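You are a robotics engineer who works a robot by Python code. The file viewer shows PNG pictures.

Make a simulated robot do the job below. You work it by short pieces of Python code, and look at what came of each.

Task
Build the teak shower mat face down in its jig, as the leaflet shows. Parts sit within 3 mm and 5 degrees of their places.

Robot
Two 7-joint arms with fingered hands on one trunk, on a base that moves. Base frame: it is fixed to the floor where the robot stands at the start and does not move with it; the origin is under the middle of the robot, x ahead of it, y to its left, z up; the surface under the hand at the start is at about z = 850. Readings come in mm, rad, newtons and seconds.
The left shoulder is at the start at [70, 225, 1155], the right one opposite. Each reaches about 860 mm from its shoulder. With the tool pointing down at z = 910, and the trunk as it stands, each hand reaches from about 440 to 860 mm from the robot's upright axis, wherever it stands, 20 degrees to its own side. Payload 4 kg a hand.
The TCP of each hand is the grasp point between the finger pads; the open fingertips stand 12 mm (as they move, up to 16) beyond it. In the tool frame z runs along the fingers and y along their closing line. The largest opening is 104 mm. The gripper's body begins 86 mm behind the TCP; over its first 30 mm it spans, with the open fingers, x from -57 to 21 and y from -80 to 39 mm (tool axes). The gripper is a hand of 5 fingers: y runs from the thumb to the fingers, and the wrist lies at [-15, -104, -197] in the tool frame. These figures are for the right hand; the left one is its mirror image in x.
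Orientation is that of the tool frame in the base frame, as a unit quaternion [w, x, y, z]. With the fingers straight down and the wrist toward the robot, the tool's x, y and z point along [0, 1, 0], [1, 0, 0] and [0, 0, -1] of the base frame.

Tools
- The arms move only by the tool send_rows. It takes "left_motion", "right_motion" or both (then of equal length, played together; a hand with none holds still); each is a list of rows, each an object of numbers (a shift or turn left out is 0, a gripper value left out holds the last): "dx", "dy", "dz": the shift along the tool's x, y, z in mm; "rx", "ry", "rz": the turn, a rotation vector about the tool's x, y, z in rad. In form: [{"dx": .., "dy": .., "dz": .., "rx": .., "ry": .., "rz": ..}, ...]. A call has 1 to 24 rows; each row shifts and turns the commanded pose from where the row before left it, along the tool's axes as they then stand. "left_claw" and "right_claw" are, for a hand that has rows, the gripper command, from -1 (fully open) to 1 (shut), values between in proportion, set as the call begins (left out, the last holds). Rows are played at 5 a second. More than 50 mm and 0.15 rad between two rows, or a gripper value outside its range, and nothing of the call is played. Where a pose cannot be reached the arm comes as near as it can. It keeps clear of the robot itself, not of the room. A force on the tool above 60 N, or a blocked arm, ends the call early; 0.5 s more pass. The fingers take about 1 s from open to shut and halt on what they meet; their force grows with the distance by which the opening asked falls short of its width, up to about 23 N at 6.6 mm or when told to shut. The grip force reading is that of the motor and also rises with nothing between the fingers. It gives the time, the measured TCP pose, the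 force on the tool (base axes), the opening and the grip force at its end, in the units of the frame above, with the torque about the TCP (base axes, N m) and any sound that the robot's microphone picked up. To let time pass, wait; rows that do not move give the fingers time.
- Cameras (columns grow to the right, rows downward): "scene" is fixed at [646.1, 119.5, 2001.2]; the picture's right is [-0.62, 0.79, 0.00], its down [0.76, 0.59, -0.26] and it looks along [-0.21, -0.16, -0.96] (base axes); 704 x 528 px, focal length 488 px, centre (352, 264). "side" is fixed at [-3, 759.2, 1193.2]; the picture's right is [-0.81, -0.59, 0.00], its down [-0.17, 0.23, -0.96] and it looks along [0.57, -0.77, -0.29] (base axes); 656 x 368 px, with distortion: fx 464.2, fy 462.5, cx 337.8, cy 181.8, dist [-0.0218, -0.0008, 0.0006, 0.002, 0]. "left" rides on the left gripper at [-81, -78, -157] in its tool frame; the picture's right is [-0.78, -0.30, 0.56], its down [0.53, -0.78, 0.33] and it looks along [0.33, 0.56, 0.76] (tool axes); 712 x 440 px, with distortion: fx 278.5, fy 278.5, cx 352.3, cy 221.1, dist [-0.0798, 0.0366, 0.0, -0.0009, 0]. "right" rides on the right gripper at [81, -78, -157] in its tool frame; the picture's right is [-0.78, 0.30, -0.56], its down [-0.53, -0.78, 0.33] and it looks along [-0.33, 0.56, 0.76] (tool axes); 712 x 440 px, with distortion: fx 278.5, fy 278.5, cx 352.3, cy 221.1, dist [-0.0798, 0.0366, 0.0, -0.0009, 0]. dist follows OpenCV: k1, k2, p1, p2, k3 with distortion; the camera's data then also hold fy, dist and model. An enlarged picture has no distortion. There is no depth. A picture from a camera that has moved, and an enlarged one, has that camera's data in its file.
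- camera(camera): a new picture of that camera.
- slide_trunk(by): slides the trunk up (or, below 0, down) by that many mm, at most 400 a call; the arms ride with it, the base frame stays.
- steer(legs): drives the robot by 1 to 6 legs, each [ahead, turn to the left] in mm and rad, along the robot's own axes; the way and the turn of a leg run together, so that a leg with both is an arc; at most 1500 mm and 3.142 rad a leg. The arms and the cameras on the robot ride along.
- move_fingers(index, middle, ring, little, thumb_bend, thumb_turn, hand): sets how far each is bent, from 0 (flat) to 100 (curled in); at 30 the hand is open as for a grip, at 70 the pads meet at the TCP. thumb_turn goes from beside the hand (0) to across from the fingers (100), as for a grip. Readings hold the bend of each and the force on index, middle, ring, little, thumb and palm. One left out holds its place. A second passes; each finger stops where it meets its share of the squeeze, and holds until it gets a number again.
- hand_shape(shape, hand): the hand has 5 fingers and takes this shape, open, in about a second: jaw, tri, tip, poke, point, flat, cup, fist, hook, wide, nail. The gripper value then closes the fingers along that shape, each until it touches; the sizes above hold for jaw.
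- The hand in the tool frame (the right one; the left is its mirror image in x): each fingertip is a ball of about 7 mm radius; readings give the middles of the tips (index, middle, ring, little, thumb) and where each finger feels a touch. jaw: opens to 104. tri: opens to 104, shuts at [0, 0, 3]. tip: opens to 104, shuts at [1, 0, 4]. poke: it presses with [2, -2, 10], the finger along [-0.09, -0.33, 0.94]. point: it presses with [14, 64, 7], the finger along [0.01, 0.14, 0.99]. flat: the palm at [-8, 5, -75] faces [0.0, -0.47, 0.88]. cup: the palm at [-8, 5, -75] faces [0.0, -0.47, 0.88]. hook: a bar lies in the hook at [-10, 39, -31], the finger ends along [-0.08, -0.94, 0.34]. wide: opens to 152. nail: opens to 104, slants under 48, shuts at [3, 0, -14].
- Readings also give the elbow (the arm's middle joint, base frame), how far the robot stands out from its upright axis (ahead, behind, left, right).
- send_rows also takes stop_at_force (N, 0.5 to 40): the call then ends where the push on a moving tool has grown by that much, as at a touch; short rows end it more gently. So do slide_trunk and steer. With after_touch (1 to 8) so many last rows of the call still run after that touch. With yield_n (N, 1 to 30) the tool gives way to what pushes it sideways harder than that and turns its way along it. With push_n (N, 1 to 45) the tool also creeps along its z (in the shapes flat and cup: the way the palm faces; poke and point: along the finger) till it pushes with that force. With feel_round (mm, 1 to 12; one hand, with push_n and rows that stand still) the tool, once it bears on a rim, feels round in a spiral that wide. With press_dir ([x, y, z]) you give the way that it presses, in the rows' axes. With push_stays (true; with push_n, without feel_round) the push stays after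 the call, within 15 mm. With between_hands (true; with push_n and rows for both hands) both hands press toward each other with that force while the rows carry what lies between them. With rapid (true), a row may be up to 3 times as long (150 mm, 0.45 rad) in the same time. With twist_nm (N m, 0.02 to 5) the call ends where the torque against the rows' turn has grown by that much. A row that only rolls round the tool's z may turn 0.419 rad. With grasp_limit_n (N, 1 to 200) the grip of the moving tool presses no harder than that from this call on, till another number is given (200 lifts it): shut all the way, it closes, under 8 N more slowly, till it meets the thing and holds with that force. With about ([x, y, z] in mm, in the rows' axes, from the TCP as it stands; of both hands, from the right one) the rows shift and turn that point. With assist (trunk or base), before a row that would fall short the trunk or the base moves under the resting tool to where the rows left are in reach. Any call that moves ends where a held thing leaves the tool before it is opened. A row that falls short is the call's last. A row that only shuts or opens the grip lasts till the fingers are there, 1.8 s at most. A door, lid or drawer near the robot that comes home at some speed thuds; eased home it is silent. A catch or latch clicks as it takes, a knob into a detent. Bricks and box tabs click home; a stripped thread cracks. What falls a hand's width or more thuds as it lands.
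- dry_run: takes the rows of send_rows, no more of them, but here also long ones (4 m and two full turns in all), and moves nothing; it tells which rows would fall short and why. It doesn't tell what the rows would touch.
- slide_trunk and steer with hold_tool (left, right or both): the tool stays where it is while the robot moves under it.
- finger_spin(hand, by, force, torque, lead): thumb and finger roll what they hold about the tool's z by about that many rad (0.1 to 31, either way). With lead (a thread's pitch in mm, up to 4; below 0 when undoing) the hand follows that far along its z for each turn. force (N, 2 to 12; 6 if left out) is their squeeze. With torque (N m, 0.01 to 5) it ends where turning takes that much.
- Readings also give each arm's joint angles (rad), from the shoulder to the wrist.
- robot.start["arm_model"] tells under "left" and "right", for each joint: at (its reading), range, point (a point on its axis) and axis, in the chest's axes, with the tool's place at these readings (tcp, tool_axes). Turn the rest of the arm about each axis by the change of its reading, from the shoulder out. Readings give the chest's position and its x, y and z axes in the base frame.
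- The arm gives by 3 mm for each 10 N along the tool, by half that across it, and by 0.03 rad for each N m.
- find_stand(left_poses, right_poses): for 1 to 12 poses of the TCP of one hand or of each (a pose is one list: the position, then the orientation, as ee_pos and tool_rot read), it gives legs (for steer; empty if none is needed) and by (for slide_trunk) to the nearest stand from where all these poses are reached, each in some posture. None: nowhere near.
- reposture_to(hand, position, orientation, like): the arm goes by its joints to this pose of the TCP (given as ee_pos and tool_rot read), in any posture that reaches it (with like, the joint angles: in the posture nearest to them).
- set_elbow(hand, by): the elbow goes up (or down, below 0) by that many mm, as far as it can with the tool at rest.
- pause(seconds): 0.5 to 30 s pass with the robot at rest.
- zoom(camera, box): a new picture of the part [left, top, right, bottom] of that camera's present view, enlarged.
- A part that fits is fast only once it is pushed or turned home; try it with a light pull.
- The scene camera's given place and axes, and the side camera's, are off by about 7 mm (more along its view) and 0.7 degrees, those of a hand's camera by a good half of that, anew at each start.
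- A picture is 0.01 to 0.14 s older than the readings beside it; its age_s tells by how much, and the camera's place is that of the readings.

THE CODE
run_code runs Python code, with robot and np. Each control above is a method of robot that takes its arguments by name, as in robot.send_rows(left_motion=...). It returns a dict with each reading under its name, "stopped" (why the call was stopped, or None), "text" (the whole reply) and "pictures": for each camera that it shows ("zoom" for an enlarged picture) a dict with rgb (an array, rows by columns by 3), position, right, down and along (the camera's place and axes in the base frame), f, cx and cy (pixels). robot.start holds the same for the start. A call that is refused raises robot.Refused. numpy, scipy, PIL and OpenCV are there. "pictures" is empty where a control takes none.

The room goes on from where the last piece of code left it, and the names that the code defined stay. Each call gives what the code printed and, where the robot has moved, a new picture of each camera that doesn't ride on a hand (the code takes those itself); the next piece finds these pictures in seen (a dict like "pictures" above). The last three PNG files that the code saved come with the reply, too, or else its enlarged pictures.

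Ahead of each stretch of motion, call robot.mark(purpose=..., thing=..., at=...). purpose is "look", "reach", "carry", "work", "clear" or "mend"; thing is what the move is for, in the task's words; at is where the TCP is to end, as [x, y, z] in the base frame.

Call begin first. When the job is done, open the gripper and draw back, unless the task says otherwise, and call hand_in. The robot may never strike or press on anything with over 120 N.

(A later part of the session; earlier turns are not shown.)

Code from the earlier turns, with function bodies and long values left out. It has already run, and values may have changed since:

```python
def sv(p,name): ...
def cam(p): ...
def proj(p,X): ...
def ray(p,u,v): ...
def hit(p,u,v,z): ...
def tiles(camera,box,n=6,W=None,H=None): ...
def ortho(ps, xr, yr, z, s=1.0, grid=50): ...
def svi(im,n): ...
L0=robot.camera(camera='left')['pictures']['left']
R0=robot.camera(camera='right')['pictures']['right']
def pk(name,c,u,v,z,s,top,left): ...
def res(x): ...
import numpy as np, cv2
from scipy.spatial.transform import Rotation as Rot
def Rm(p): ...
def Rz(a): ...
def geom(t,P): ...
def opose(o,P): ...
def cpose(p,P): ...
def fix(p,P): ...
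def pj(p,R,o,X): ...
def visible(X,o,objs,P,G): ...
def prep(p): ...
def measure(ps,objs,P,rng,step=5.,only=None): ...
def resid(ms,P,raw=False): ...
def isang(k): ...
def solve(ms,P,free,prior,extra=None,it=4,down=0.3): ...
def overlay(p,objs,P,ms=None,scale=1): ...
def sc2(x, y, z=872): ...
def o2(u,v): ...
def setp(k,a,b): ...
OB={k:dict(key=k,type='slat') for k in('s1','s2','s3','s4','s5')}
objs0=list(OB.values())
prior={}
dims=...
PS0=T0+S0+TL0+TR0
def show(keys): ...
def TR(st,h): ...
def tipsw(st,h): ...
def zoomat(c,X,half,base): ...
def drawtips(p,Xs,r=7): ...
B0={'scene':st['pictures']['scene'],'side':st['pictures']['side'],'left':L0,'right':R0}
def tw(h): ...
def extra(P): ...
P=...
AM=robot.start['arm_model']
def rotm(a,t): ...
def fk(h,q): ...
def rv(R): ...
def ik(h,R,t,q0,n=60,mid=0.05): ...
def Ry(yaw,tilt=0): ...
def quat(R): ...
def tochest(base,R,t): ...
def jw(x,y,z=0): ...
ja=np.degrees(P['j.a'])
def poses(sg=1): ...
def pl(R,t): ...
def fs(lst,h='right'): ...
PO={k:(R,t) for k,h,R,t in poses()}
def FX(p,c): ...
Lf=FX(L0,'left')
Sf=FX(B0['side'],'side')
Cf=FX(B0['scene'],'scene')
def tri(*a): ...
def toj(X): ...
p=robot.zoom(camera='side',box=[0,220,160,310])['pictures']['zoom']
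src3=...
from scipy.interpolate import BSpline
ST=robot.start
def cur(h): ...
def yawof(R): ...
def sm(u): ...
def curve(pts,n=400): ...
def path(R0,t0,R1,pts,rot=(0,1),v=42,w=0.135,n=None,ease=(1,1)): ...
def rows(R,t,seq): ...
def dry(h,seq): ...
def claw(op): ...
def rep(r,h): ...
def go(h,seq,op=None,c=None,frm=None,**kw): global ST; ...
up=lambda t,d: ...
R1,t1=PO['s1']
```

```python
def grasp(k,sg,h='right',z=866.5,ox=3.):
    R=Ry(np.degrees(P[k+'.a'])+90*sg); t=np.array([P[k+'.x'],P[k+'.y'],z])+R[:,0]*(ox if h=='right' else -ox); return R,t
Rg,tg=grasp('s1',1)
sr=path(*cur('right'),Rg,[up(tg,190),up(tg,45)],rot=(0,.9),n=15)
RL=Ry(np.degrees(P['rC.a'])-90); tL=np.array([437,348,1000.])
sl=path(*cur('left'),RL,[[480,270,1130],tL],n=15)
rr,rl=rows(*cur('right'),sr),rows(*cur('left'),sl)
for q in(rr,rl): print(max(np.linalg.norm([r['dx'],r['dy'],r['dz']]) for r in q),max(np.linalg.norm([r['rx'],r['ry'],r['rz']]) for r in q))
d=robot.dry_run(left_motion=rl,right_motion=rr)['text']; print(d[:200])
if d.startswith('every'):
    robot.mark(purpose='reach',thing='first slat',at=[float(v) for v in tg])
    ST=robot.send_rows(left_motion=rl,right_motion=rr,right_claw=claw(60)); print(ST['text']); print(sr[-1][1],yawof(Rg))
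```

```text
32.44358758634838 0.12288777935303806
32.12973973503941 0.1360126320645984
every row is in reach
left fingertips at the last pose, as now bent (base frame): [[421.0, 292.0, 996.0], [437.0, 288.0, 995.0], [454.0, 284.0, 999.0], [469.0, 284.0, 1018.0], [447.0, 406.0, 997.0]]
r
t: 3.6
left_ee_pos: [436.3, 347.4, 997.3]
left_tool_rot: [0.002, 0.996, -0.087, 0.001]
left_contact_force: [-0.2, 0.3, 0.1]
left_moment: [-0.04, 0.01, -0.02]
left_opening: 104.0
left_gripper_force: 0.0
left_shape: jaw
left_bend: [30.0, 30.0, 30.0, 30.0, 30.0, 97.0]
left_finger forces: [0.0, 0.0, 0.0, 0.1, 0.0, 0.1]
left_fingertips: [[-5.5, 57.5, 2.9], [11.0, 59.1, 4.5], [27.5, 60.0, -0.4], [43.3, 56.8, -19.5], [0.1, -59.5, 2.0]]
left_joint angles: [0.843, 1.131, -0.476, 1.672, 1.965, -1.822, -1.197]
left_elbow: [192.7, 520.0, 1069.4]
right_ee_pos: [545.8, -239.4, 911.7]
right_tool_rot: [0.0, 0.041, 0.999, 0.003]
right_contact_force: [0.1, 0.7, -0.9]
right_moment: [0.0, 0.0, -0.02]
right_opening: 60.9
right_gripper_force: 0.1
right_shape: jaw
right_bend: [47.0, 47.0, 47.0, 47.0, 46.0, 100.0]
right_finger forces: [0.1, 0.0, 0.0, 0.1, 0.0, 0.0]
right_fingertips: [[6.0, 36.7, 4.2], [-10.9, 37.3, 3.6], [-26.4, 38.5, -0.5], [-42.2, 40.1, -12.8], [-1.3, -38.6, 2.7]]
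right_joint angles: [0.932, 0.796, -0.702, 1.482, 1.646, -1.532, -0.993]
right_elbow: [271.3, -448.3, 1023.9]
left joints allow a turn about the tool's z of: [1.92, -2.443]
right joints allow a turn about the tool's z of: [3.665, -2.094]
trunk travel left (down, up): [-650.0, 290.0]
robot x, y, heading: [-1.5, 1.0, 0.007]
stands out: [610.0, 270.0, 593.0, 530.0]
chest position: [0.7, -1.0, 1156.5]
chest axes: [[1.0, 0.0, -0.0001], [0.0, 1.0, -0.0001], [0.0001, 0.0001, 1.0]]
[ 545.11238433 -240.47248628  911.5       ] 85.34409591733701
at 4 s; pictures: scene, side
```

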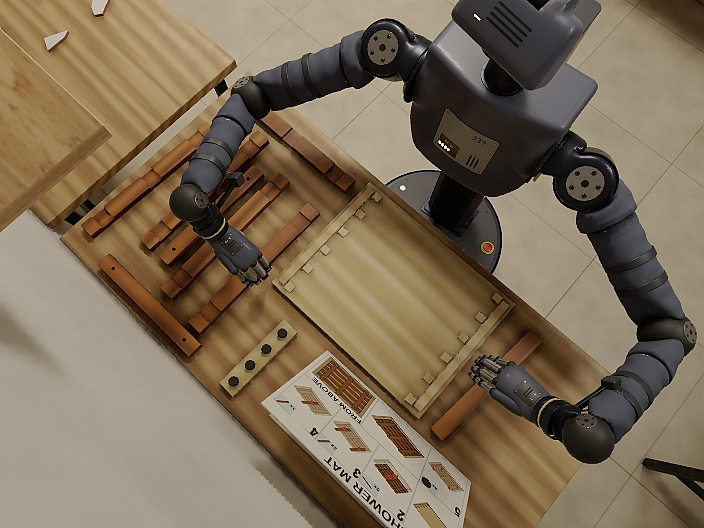

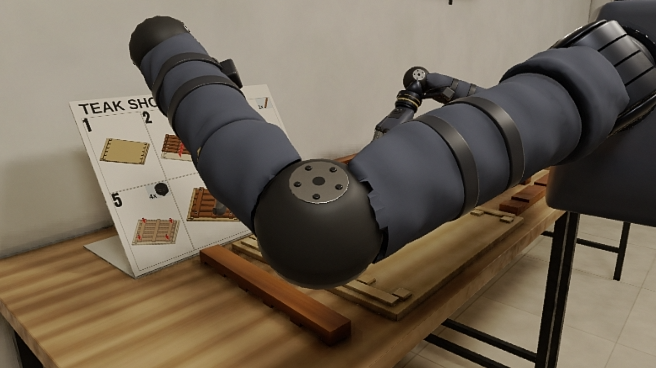

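```python
NS=[0]
def snap(c,box=None,n=2,base=False):
    NS[0]+=1; sid='%s_%d'%(c,NS[0])
    b=robot.camera(camera=c)['pictures'][c]; b['cam']=c; b['sid']=sid
    W0,H0=b['rgb'].shape[1],b['rgb'].shape[0]
    ps=tiles(c,box or [0,0,W0,H0],n=n) if n else []
    for p in ps: p['cam']=c; p['sid']=sid
    return b,ps
def addsid(ps):
    s=ps[0]['sid']
    for i in range(6): prior[s+'.%d'%i]=(0,[.3,.3,.3,.001,.001,.001][i]); P[s+'.%d'%i]=0.
bR,TR1=snap('right',[0,0,480,440],3); bL,TL1=snap('left',[300,0,712,440],3); bS,T1=snap('scene',[200,170,560,450],5)
svi(overlay(bR,objs0,P,scale=2),'a.png'); svi(overlay(bL,objs0,P,scale=2),'b.png')
addsid(TR1); addsid(TL1)
PS1=PS0+TR1+TL1+T1
free=dims+list(prior)+[k+s for k in OB for s in('.x','.y','.a')]
for rng in(2.,1.3):
    ms=measure(PS1,objs0,P,rng); P,sd=solve(ms,P,free,prior,extra,it=2)
    r=resid(ms,P,True); print(len(r),np.median(np.abs(r)))
show(free); print(np.round(extra(P),1))
```

```text
12177 0.14388619101840647
12272 0.1366429453931296
z0=848.58(0.49), sL=400.39(0.38), sW=39.96(0.06), sH=19.22(0.26), spn=150.01(0.23), swn=36.70(0.30), sdn=6.94(0.10), rL=320.54(0.35), rW=36.03(0.11), rH=20.85(0.27), rph=124.25(0.21), rhr=4.14(0.13), bx=175.75(0.16), by=230.52(0.20), tb=10.27(0.28), si=201.14(0.35), so=221.16(0.19), sl=160.57(0.21), hp=7.29(0.13), pt=62.17(0.10), pw=20.83(0.29), pi=178.44(0.19), po=198.66(0.20), hL=200.36(0.33), hW=44.20(0.15), hH=13.26(0.32), scene.0=4.99(1.01), scene.1=0.21(1.15), scene.2=8.94(0.85), scene.3=-0.35(0.06), scene.4=0.10(0.05), scene.5=0.13(0.05), side.0=-4.80(0.99), side.1=1.48(0.48), side.2=-13.71(0.93), side.3=0.20(0.02), side.4=0.13(0.06), side.5=0.29(0.02), left.0=0.96(0.44), left.1=-0.11(0.41), left.2=-0.53(0.60), left.3=-0.09(0.07), left.4=0.61(0.08), left.5=0.05(0.07), right.0=4.35(0.36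), right.1=5.31(0.35), right.2=-4.83(0.47), right.3=0.09(0.06), right.4=-0.21(0.06), right.5=-0.16(0.06), left0.0=0.05(0.35), left0.1=0.17(0.36), left0.2=-0.34(0.37), left0.3=0.02(0.05), left0.4=0.03(0.05), left0.5=0.00(0.05), right0.0=0.07(0.34), right0.1=0.07(0.34), right0.2=-0.75(0.30), right0.3=0.01(0.04), right0.4=-0.06(0.05), right0.5=-0.00(0.04), right_1.0=0.23(0.27), right_1.1=0.32(0.27), right_1.2=0.27(0.26), right_1.3=-0.04(0.04), right_1.4=0.08(0.05), right_1.5=-0.01(0.04), left_2.0=-0.01(0.29), left_2.1=-0.07(0.28), left_2.2=0.19(0.29), left_2.3=-0.03(0.05), left_2.4=0.01(0.05), left_2.5=0.00(0.05), s1.x=547.46(0.36), s1.y=-240.72(0.31), s1.a=-4.66(0.06), s2.x=528.54(0.43), s2.y=-349.87(0.38), s2.a=-3.75(0.06), s3.x=472.44(0.52), s3.y=-469.87(0.47), s3.a=-4.99(0.07), s4.x=535.65(0.63), s4.y=-598.05(0.60), s4.a=-7.30(0.07), s5.x=230.71(0.51), s5.y=-389.91(0.55), s5.a=85.47(0.07), rA.x=771.28(0.51), rA.y=-378.23(0.50), rA.a=85.38(0.08), rB.x=513.79(0.48), rB.y=-411.32(0.43), rB.a=-4.62(0.08), rC.x=436.12(0.49), rC.y=348.13(0.41), rC.a=-10.23(0.08), j.x=399.09(0.33), j.y=56.77(0.28), j.a=-4.65(0.06), ho.x=706.44(0.36), ho.y=-95.36(0.34), ho.a=-6.55(0.10)
[ 0.   0.4  0.7 -0.1 -1.1 -0.1  0.6 -0.4 -0.4  0.8 -1.3 -0.2  0.3 -1.
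  0.1 -2.3  0.1 -0.8 -1.1 -0.7 -0.3 -0.5  0.6  0.2 -0.6 -0. ]
at 4 s; pictures: a.png, b.png
```

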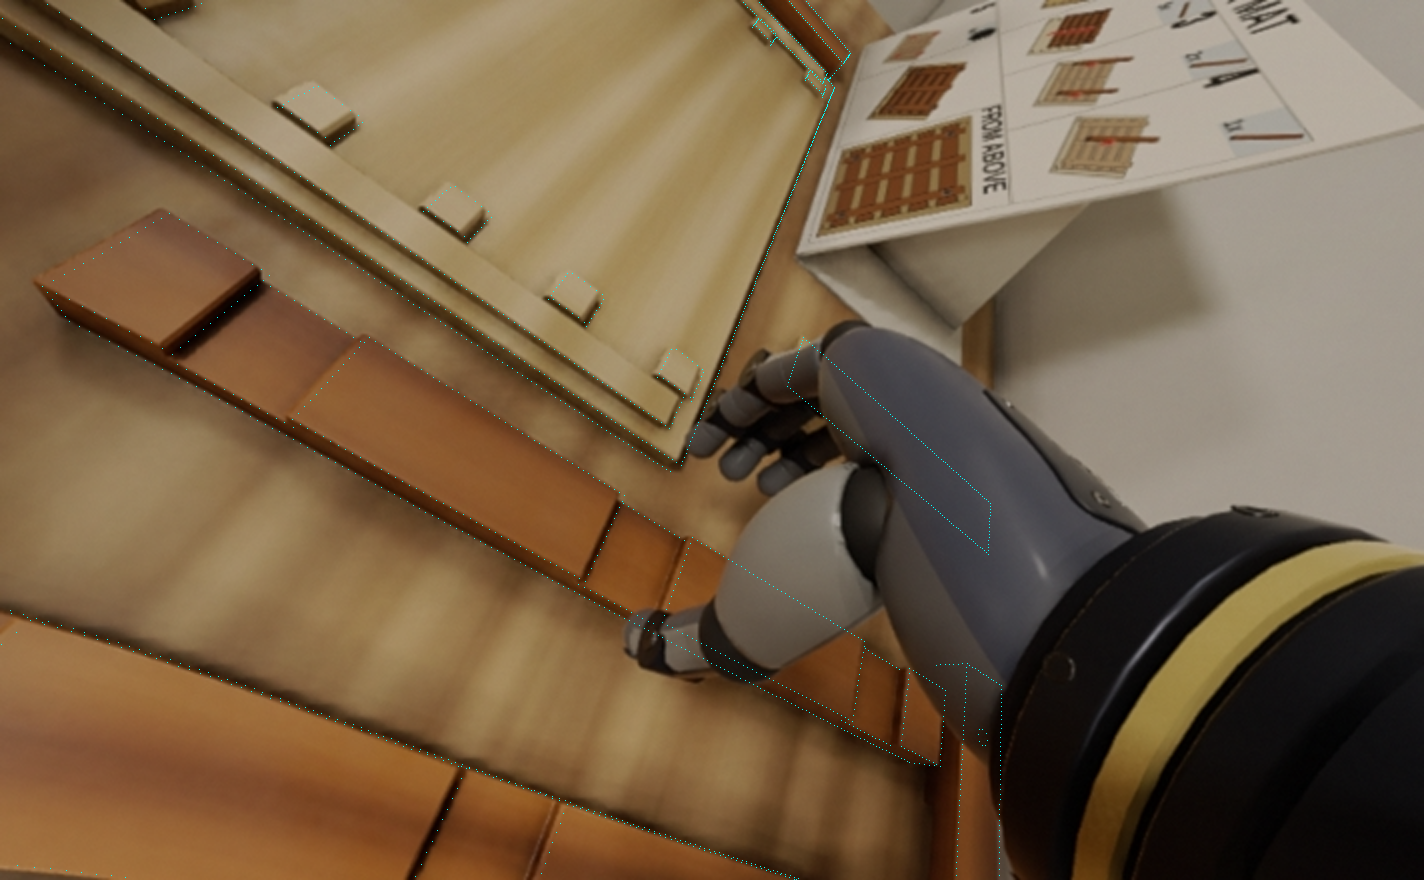

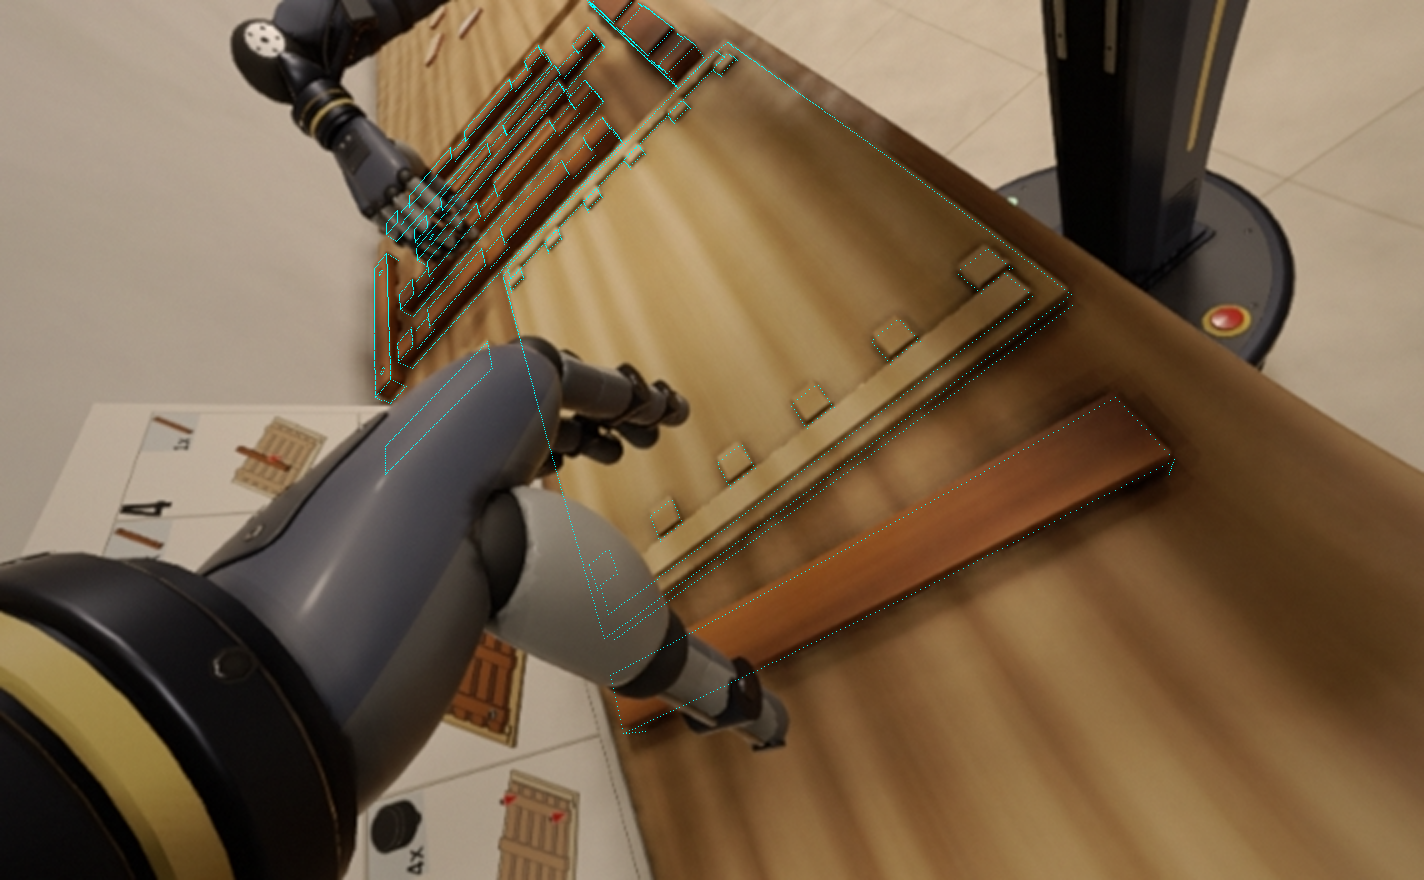

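```python
Rg,tg=grasp('s1',1,z=862.3)
robot.mark(purpose='reach',thing='first slat',at=[float(v) for v in tg])
go('right',path(*cur('right'),Rg,[tg],n=4)); print(tg,yawof(Rg))
if ST['stopped'] is None and abs(ST['right_contact_force'][2])<6 and abs(ST['right_ee_pos'][2]-tg[2])<1.5:
    R,t=cur('right'); go('right',[(R,t)],op=32); print(ST['text'])
```

```text
right t=4.8 stop: None pos [ 545.4 -242.5  861.9] yaw 85.30 z-axis [ 0.004 -0.002 -1.   ] F [-0.7, 0.1, 0.7] M [0.02, 0.03, 0.02] open 60.9 ff [0.1, 0.1, 0.0, 0.0, 0.1, 0.0] {}
[ 544.4715734  -240.47851069  862.3       ] 85.33741649119247
right t=6.1 stop: None pos [ 545.5 -242.3  861.8] yaw 85.30 z-axis [ 0.004 -0.002 -1.   ] F [-0.6, 0.1, 1.1] M [0.04, 0.01, 0.05] open 32.7 ff [8.2, 4.5, 2.5, 0.5, 15.3, 0.0] {}
t: 6.1
left_ee_pos: [436.4, 347.1, 997.5]
left_tool_rot: [0.001, 0.996, -0.087, 0.001]
left_contact_force: [-0.1, -0.3, -0.2]
left_mean force: [-0.16, -0.05, 0.06]
left_moment: [0.02, -0.01, 0.01]
left_opening: 104.0
left_gripper_force: 0.0
left_shape: jaw
left_bend: [30.0, 30.0, 30.0, 30.0, 30.0, 97.0]
left_finger forces: [0.1, 0.1, 0.0, 0.0, 0.0, 0.0]
left_fingertips: [[-5.5, 57.5, 2.9], [11.0, 59.1, 4.5], [27.5, 60.0, -0.4], [43.3, 56.8, -19.5], [0.1, -59.5, 2.0]]
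left_joint angles: [0.845, 1.131, -0.478, 1.674, 1.965, -1.822, -1.196]
left_elbow: [192.7, 520.0, 1069.4]
right_ee_pos: [545.5, -242.3, 861.8]
right_tool_rot: [0.002, 0.041, 0.999, -0.001]
right_contact_force: [-0.6, 0.1, 1.1]
right_mean force: [-0.06, 0.1, -0.05]
right_moment: [0.04, 0.01, 0.05]
right_opening: 32.7
right_gripper_force: 9.6
right_shape: jaw
right_bend: [57.0, 57.0, 58.0, 62.0, 56.0, 100.0]
right_finger forces: [8.2, 4.5, 2.5, 0.5, 15.3, 0.0]
right_fingertips: [[5.6, 23.0, 3.8], [-11.1, 23.7, 3.8], [-28.0, 23.4, -0.4], [-43.6, 20.3, -12.0], [0.7, -25.9, 2.2]]
right_touch: [[6.3, 18.4, 4.3], [-10.9, 19.0, 4.0], [-28.2, 17.4, -0.1], [-43.0, 18.0, -6.6], [-0.4, -20.9, 2.9]]
right_joint angles: [0.846, 0.785, -0.717, 1.456, 1.606, -1.459, -1.068]
right_elbow: [261.3, -449.1, 1005.6]
right joints allow a turn about the tool's z of: [3.665, -2.094]
trunk travel left (down, up): [-650.0, 290.0]
robot x, y, heading: [-1.5, 1.0, 0.007]
stands out: [608.0, 270.0, 593.0, 528.0]
chest position: [0.7, -1.0, 1156.5]
chest axes: [[1.0, 0.0, -0.0002], [0.0, 1.0, 0.0], [0.0002, 0.0, 1.0]]
at 6 s; pictures: scene, side
```

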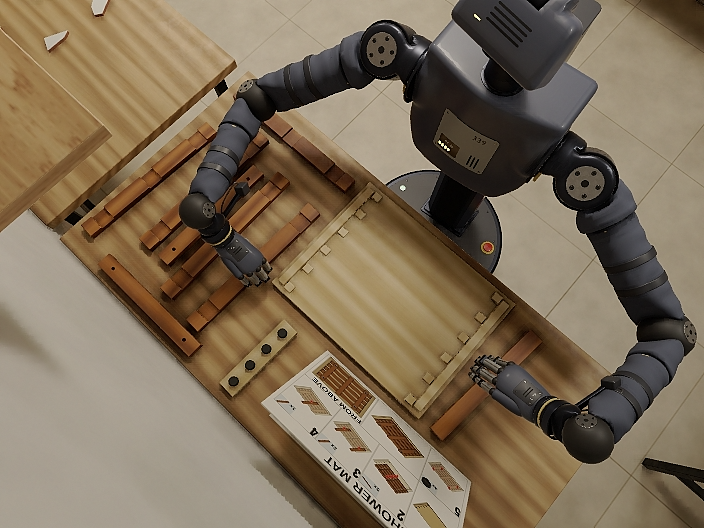

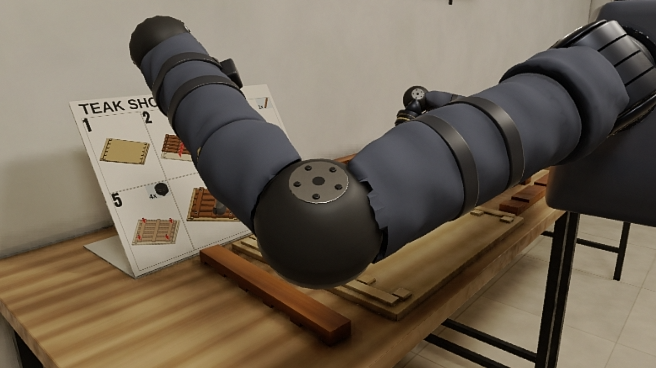

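```python
def bbox(c,b,Xs,m=8):
    W0,H0=b['rgb'].shape[1],b['rgb'].shape[0]; uv=pj(b,*cpose(b,P),np.asarray(Xs,float))
    return [max(0,uv[:,0].min()-m),max(0,uv[:,1].min()-m),min(W0,uv[:,0].max()+m),min(H0,uv[:,1].max()+m)]
def look(c,Xs,n,sid=None):
    # enlarged pictures that cover the points Xs
    b,_=snap(c,n=0); W0,H0=b['rgb'].shape[1],b['rgb'].shape[0]; w,h=W0/n,H0/n
    Xs=np.asarray(Xs,float); R,o=cpose(b,P); Xs=Xs[(Xs-o)@R[:,2]>20]
    uv=pj(b,R,o,Xs); uv=uv[(uv[:,0]>2)&(uv[:,0]<W0-2)&(uv[:,1]>2)&(uv[:,1]<H0-2)]; ps=[]
    while len(uv):
        best=None
        for ox in np.linspace(-.4,.4,5):
            for oy in np.linspace(-.4,.4,5):
                u=np.clip(uv[0,0]+ox*w,w/2,W0-w/2); v=np.clip(uv[0,1]+oy*h,h/2,H0-h/2)
                k=(np.abs(uv[:,0]-u)<.44*w)&(np.abs(uv[:,1]-v)<.44*h); k[0]=True
                sc=k.sum()-.1*(abs(ox)+abs(oy))
                if best is None or sc>best[0]: best=(sc,u,v,k)
        _,u,v,k=best; uv=uv[~k]
        p=robot.zoom(camera=c,box=[int(u-w/2),int(v-h/2),int(u+w/2),int(v+h/2)])['pictures']['zoom']; p['cam']=c; p['sid']=b['sid']; ps.append(p)
    return b,ps
def opts(k,n=21):
    R,t=opose(OB[k],P); L,W,H=(P['sL'],P['sW'],P['sH']) if k[0]=='s' else (P['rL'],P['rW'],P['rH'])
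    return np.array([[x,y,z] for x in np.linspace(-L/2-5,L/2+5,n) for y,z in((-W/2-3,H),(W/2+3,H),(0,0))])@R.T+t
def fit(ps,keys,six=False,rngs=(5,3,1.5,1.2),also=(),sids=()):
    global P,sd
    fr=[]
    for k in keys:
        if six:
            for s in('.z','.rx','.ry'): P.setdefault(k+s,0.)
        fr+=[k+s for s in(('.x','.y','.a','.z','.rx','.ry') if six else ('.x','.y','.a'))]
    for s in sids: fr+=[s+'.%d'%i for i in range(6)]
    for rng in rngs:
        ms=measure(ps,list(OB.values()),P,rng,only=set(keys)|set(also)); P,sd=solve(ms,P,fr,prior,it=2)
    r=resid(ms,P,True); print('n',len(r),'med %.2f'%np.median(np.abs(r)),'p80 %.2f'%np.percentile(np.abs(r),80)); show(fr); return ms
def inhand(k,h):
    R,t=cur(h); Ro,to=opose(OB[k],P); return R.T@Ro, R.T@(to-t)
def setpose(k,R,t):
    a=np.arctan2(R[1,0],R[0,0]); r=rv(Rz(-a)@R); P[k+'.a']=a+r[2]; P[k+'.rx'],P[k+'.ry']=r[:2]; P[k+'.x'],P[k+'.y']=t[:2]; P[k+'.z']=t[2]-P['z0']
bR,pr=look('right',opts('s1'),2); bS,psn=look('scene',opts('s1'),5)
ms=fit(pr+psn,['s1'],six=True,rngs=(8,5,3,1.5,1.2))
H=inhand('s1','right'); print(H[0].round(3),H[1].round(1))
svi(overlay(bR,objs0,P,scale=2),'a.png'); svi(overlay(zoomat('right',cur('right')[1],80,bR),[OB['s1']],P),'b.png')
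```

```text
n 538 med 0.11 p80 0.29
s1.x=547.33(0.27), s1.y=-242.58(0.18), s1.a=-5.80(0.04), s1.z=0.88(0.21), s1.rx=0.40(0.48), s1.ry=0.09(0.11)
[[-1.    -0.019 -0.006]
 [-0.019  1.    -0.009]
 [ 0.006 -0.009 -1.   ]] [-1.8 -0.1 12.4]
at 6 s; pictures: a.png, b.png
```

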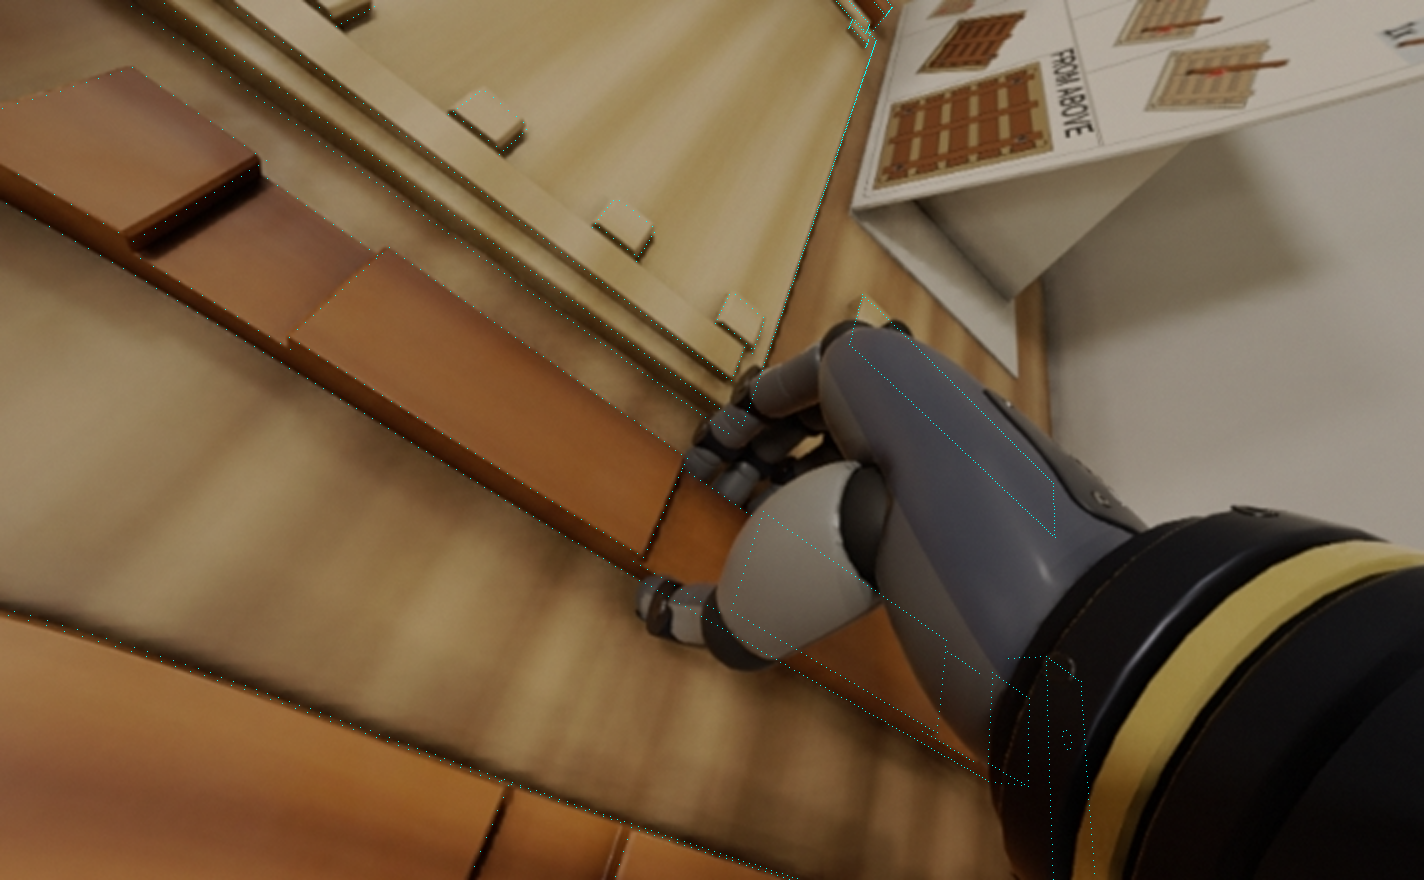

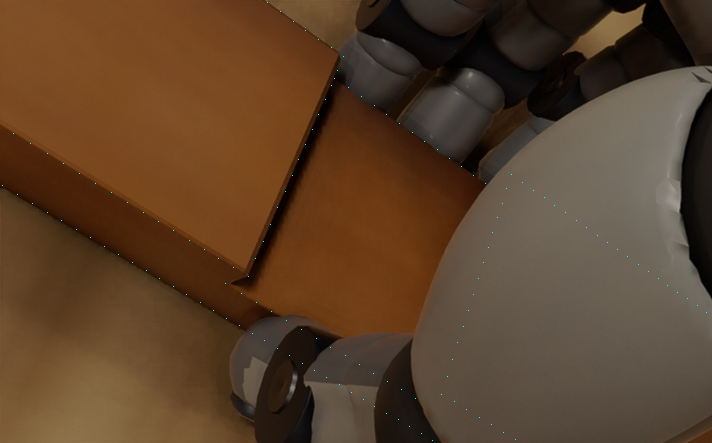

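```python
def target(k,h,x,y,zrel,H):
    # hand pose that puts part k level at jig (x,y), its bottom zrel over the table
    cands=[]
    for da in((90,-90) if k[0]=='s' else (0,180)):
        Ro=Rz(P['j.a']+np.radians(da)); to=jw(x,y,P['z0']+zrel); R=Ro@H[0].T; cands.append((R,to-R@H[1]))
    want=ja if k[0]=='s' else ja+(90 if h=='right' else -90)
    return min(cands,key=lambda c:np.linalg.norm(rv(c[0]@Ry(want).T)))
def predict(k,h,H):
    R,t=cur(h); setpose(k,R@H[0],R@H[1]+t)
def relj(k,x,y):
    R,t=opose(OB[k],P); L=P['sL'] if k[0]=='s' else P['rL']
    e=[toj(t+R[:,0]*s*L/2)-[x,y,P['z0']+P['tb']] for s in(-1,0,1)]
    print(k,'ends/centre in jig:',[v.round(2).tolist() for v in e],'roll %.2f'%np.degrees(R[2,1])); return e
ja=np.degrees(P['j.a'])
Rh,th=target('s1','right',2*P['pt'],0,P['tb']+17,H)
R0_,t0_=cur('right')
seq=path(R0_,t0_,Rh,[up(t0_,60),up(t0_,75)+[0,50,0],up(th,50)+[0,-50,0],up(th,35),th],rot=(.1,.85),v=36,w=.12); print(len(seq),th,yawof(Rh)); d=dry('right',seq); print(d[:100])
if d.startswith('every'):
    robot.mark(purpose='carry',thing='first slat',at=[float(v) for v in up(th,-17)])
    go('right',seq)
    predict('s1','right',H); relj('s1',2*P['pt'],0)
    bR,pr=look('right',opts('s1'),2); bS,psn=look('scene',opts('s1'),5); bL,pl_=look('left',opts('s1'),3)
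    ms=fit(pr+psn+pl_,['s1'],six=True,rngs=(8,5,3,1.5,1.2)); relj('s1',2*P['pt'],0)
    H2=inhand('s1','right'); print(H2[0].round(3),H2[1].round(1))
    svi(overlay(bR,objs0,P,scale=2),'a.png'); svi(overlay(bL,objs0,P,scale=2),'b.png')
```

```text
18 [523.3573238   48.53852119 888.18454964] -3.5527105208618224
every row is in reach
right fingertips at the last pose, as now bent (base frame): [[545.0, 54.0, 88
right t=10.2 stop: None pos [521.   50.5 887.5] yaw -3.33 z-axis [-0.014 -0.008 -1.   ] F [0.7, 0.1, -1.1] M [0.03, 0.03, 0.0] open 32.7 ff [4.4, 2.4, 1.3, 0.0, 7.9, 0.0] {}
s1 ends/centre in jig: [[-3.36, 201.91, 15.63], [-2.56, 1.72, 16.32], [-1.77, -198.47, 17.02]] roll -0.28
n 853 med 0.27 p80 0.94
s1.x=519.00(0.17), s1.y=48.52(0.22), s1.a=-95.30(0.04), s1.z=25.56(0.20), s1.rx=-0.94(0.48), s1.ry=1.22(0.09)
s1 ends/centre in jig: [[-1.86, 201.64, 19.56], [-4.16, 1.5, 15.29], [-6.46, -198.64, 11.02]] roll -0.94
[[-0.999 -0.034 -0.031]
 [-0.034  0.999  0.002]
 [ 0.031  0.003 -1.   ]] [-2.  -1.7 13.4]
at 10 s; pictures: scene, side, a.png, b.png
```

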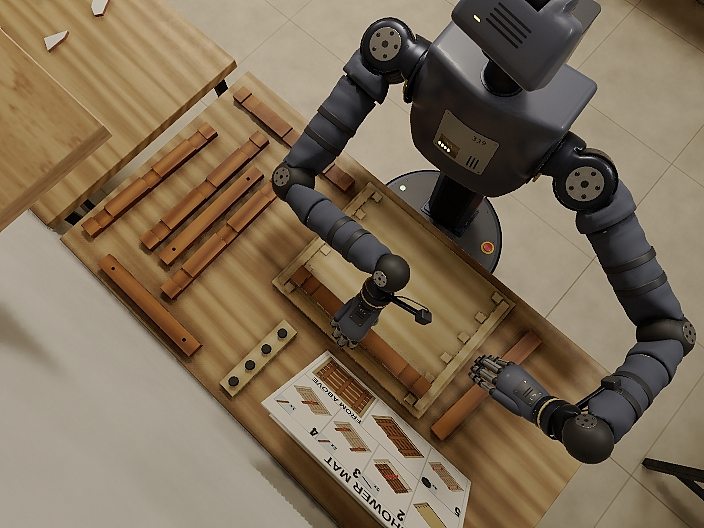

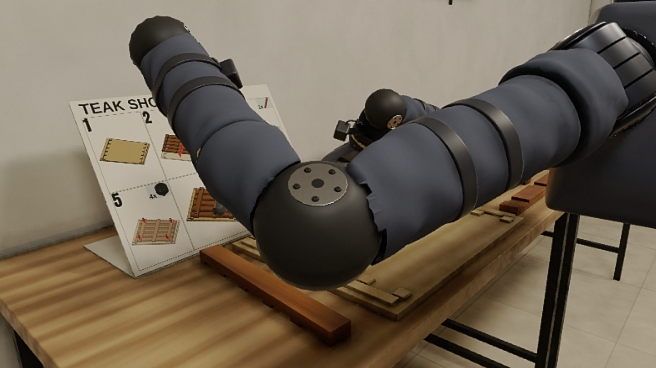

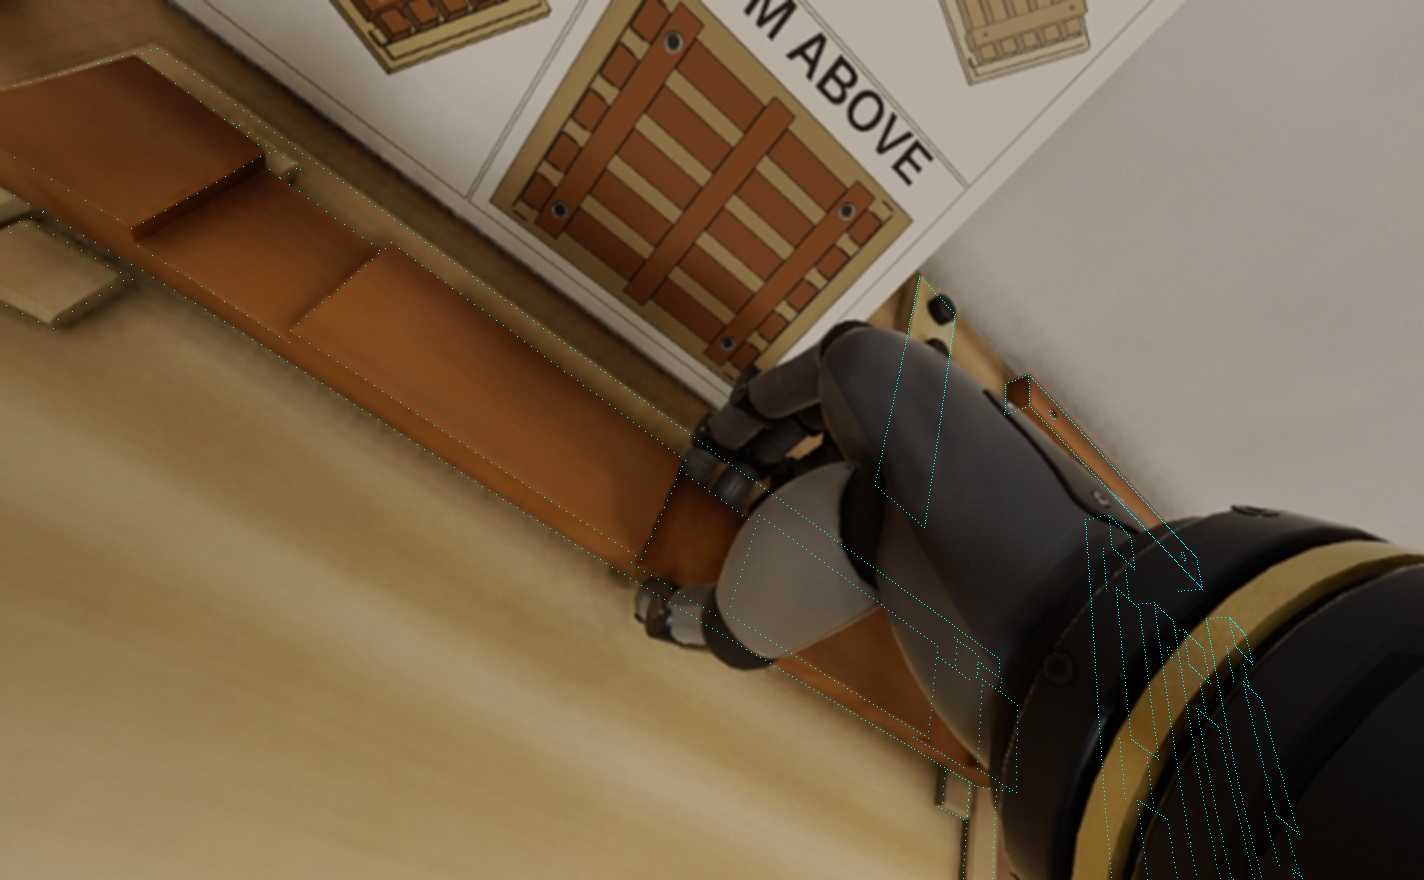

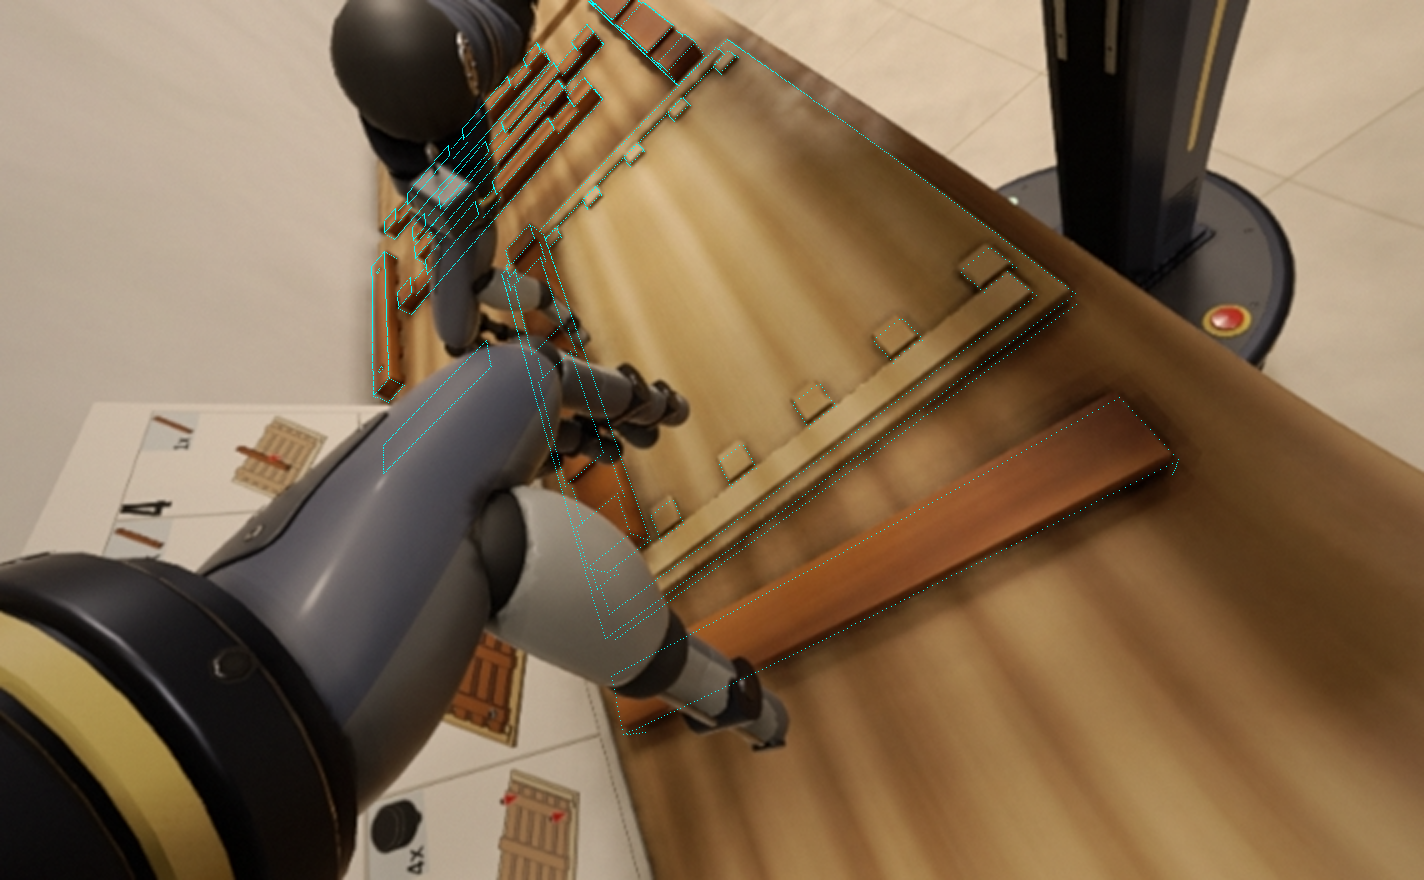

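```python
def jpts(x):
    return np.array([jw(x+dx,s*y,P['z0']+P['tb']+4) for s in(-1,1) for dx in(-62,-31,0,31,50) for y in(180,230)])
for ps in(pr,pl_,psn):
    s=ps[0]['sid']
    for i in range(6): prior[s+'.%d'%i]=(0,([1,1,1,.003,.003,.003] if ps is not psn else [.1,.1,.1,.0001,.0001,.0001])[i]); P[s+'.%d'%i]=0.
ms=fit(pr+psn+pl_,['s1'],six=True,rngs=(4,3,2,1.5,1.2),also=['j','rC','ho','rA'],sids=[pr[0]['sid'],pl_[0]['sid']]); relj('s1',2*P['pt'],0)
for c in('right','left','scene'):
    for k in('s1','j'):
        m=[m for m in ms if m['p']['cam']==c and m['ob']['key']==k]
        if m: r=resid(m,P,True); print(c,k,len(r),np.median(np.abs(r)).round(2),np.percentile(np.abs(r),80).round(2))
def grid(ims,nc=2):
    ims=list(ims); h=max(i.shape[0] for i in ims); w=max(i.shape[1] for i in ims)
    ims=[np.pad(i,((0,h-i.shape[0]),(0,w-i.shape[1]),(0,0))) for i in ims]
    while len(ims)%nc: ims.append(ims[0]*0)
    return np.vstack([np.hstack(ims[i:i+nc]) for i in range(0,len(ims),nc)])
def br(im,g=.7): return (255*(im/255.)**g).astype('uint8')
svi(br(grid([overlay(p,objs0,P) for p in pr])),'a.png'); svi(br(grid([overlay(p,objs0,P) for p in psn])),'b.png')
```

```text
n 1709 med 0.16 p80 0.48
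s1.x=518.93(0.16), s1.y=48.70(0.22), s1.a=-95.27(0.04), s1.z=24.82(0.25), s1.rx=-0.96(0.44), s1.ry=0.93(0.08), right_6.0=-0.57(0.49), right_6.1=0.56(0.49), right_6.2=0.68(0.29), right_6.3=-0.01(0.10), right_6.4=-0.05(0.07), right_6.5=-0.01(0.06), left_8.0=2.85(0.33), left_8.1=2.38(0.51), left_8.2=-2.18(0.58), left_8.3=-0.01(0.06), left_8.4=-0.28(0.04), left_8.5=0.02(0.05)
s1 ends/centre in jig: [[-2.07, 201.83, 17.81], [-4.25, 1.68, 14.56], [-6.43, -198.48, 11.3]] roll -0.96
right s1 279 0.13 0.23
right j 82 0.19 0.4
left s1 268 0.33 0.83
left j 217 0.17 0.39
scene s1 318 0.15 0.65
scene j 301 0.1 0.45
at 10 s; pictures: a.png, b.png
```

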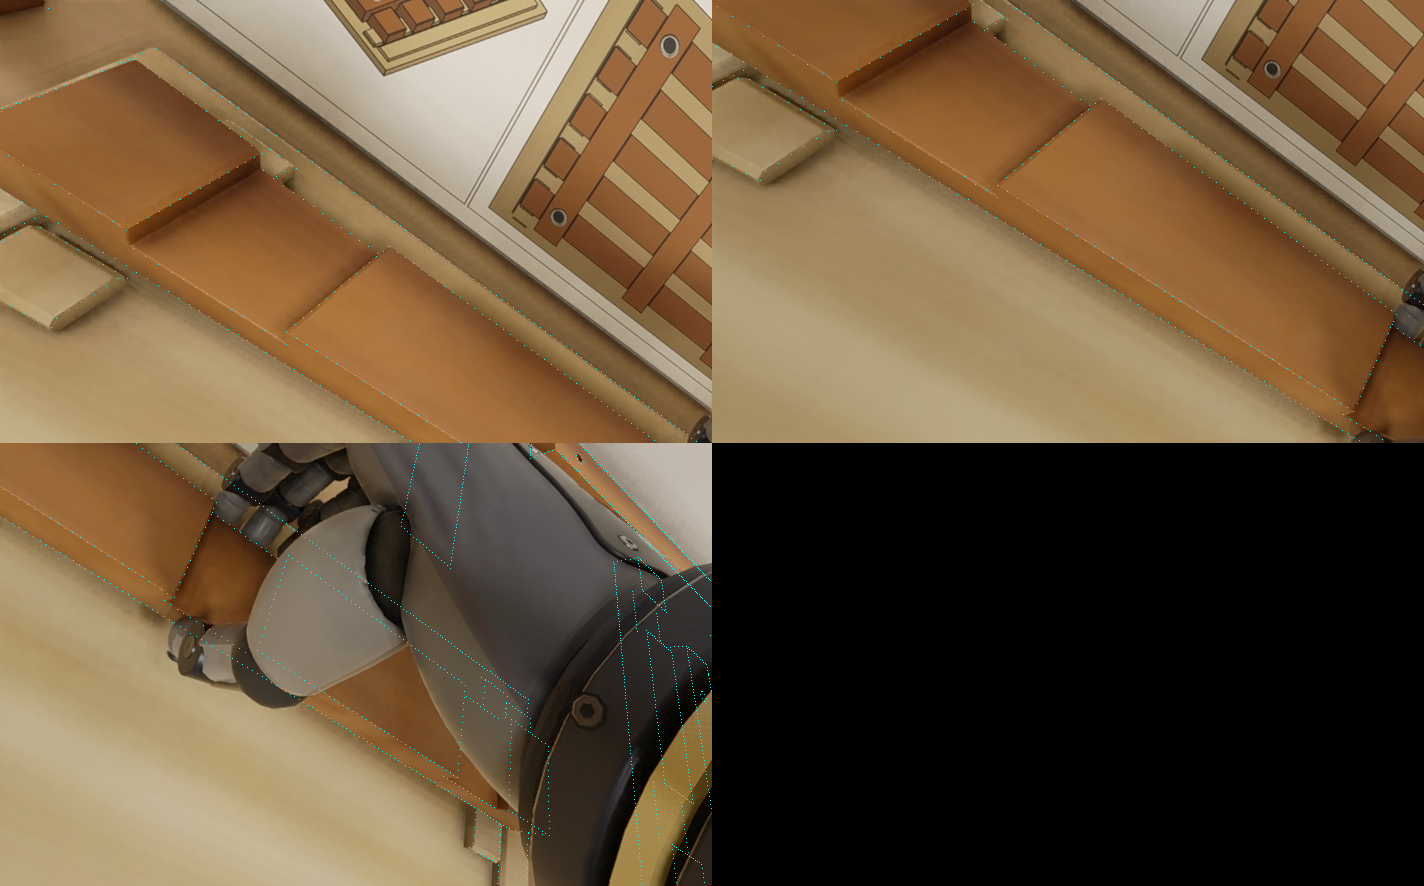

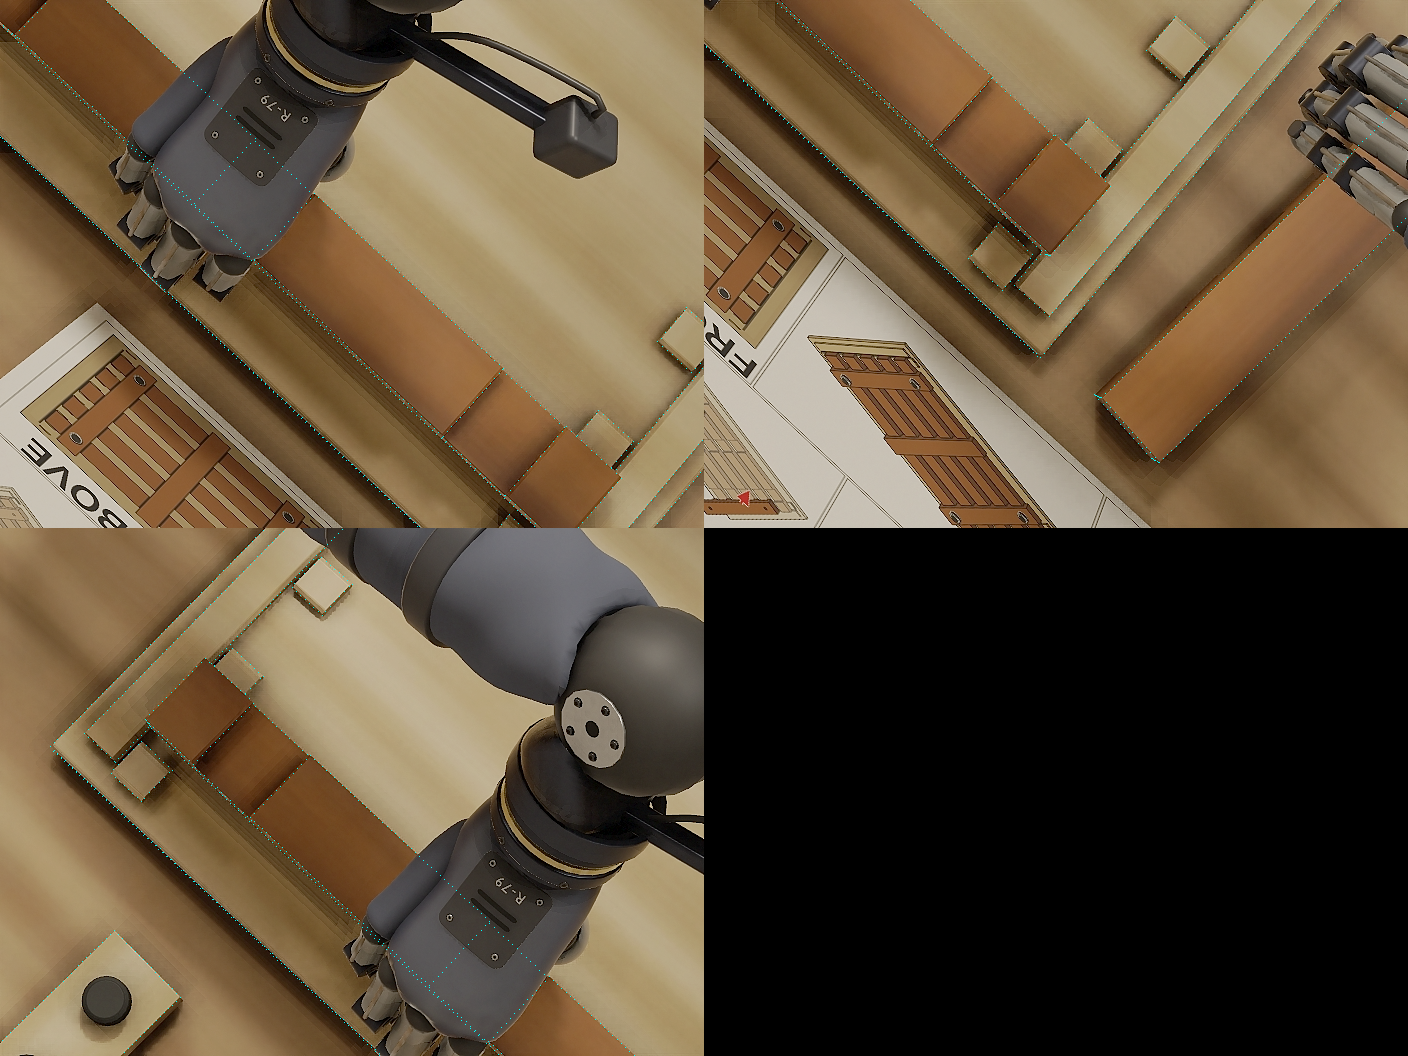

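```python
print(ST['left_ee_pos'],ST['left_tool_rot'],ST['left_joint angles'],ST['chest position'])
def meas(k,h,x,y,cs=('scene',),show_=True,rngs=(6,4,2.5,1.5,1.2),six=True,also=None):
    global LAST
    ps=[];sids=[];bs={}
    for c in (h,)+tuple(cs) if h else cs:
        b,q=look(c,opts(k),{'scene':5,'side':4}.get(c,2 if c==h else 3)); bs[c]=b; ps+=q
        if c in('left','right') and q:
            s=b['sid']; sids.append(s)
            for i in range(6): prior[s+'.%d'%i]=(0,[1.2,1.2,1.2,.003,.003,.003][i]); P[s+'.%d'%i]=0.
    al=[o for o in OB if o!=k] if also is None else also
    ms=fit(ps,[k],six=six,rngs=rngs,also=al,sids=sids); e=relj(k,x,y); LAST=(ps,bs,ms)
    if show_: svi(br(grid([overlay(p,objs0,P) for p in ps][:6])),'a.png')
    return e
H=inhand('s1','right')
Rh,th=target('s1','right',2*P['pt'],0,P['tb']+8.5,H)
print(th,yawof(Rh),Rh[:,2])
go('right',path(*cur('right'),Rh,[th+[0,0,3],th],n=3))
predict('s1','right',H); relj('s1',2*P['pt'],0); e=meas('s1','right',2*P['pt'],0)
```

```text
[436.6, 347.4, 997.3] [0.002, 0.996, -0.087, 0.001] [0.85, 1.129, -0.476, 1.672, 1.967, -1.826, -1.192] [-0.2, 0.3, 1155.5]
[524.85808271  48.754277   881.43902464] -2.7168843359379746 [ 0.00116198 -0.02581399 -0.99966609]
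right t=11.3 stop: None pos [525.9  49.3 883.5] yaw -2.92 z-axis [ 0.001 -0.024 -1.   ] F [-0.6, -0.4, -2.3] M [0.01, -0.03, -0.01] open 33.7 ff [4.2, 2.7, 1.7, 0.0, 8.7, 0.0] {}
s1 ends/centre in jig: [[1.67, 200.85, 10.9], [0.98, 0.66, 10.56], [0.29, -199.54, 10.21]] roll -0.02
n 1331 med 0.12 p80 0.44
s1.x=522.86(0.16), s1.y=45.37(0.24), s1.a=-94.89(0.04), s1.z=19.39(0.35), s1.rx=-0.20(0.45), s1.ry=-0.42(0.14), right_9.0=-0.23(0.49), right_9.1=-0.31(0.48), right_9.2=-0.43(0.24), right_9.3=0.03(0.10), right_9.4=-0.03(0.07), right_9.5=-0.03(0.06)
s1 ends/centre in jig: [[0.76, 198.86, 7.65], [-0.06, -1.33, 9.12], [-0.89, -201.52, 10.6]] roll -0.20
at 11 s; pictures: scene, side, a.png
```

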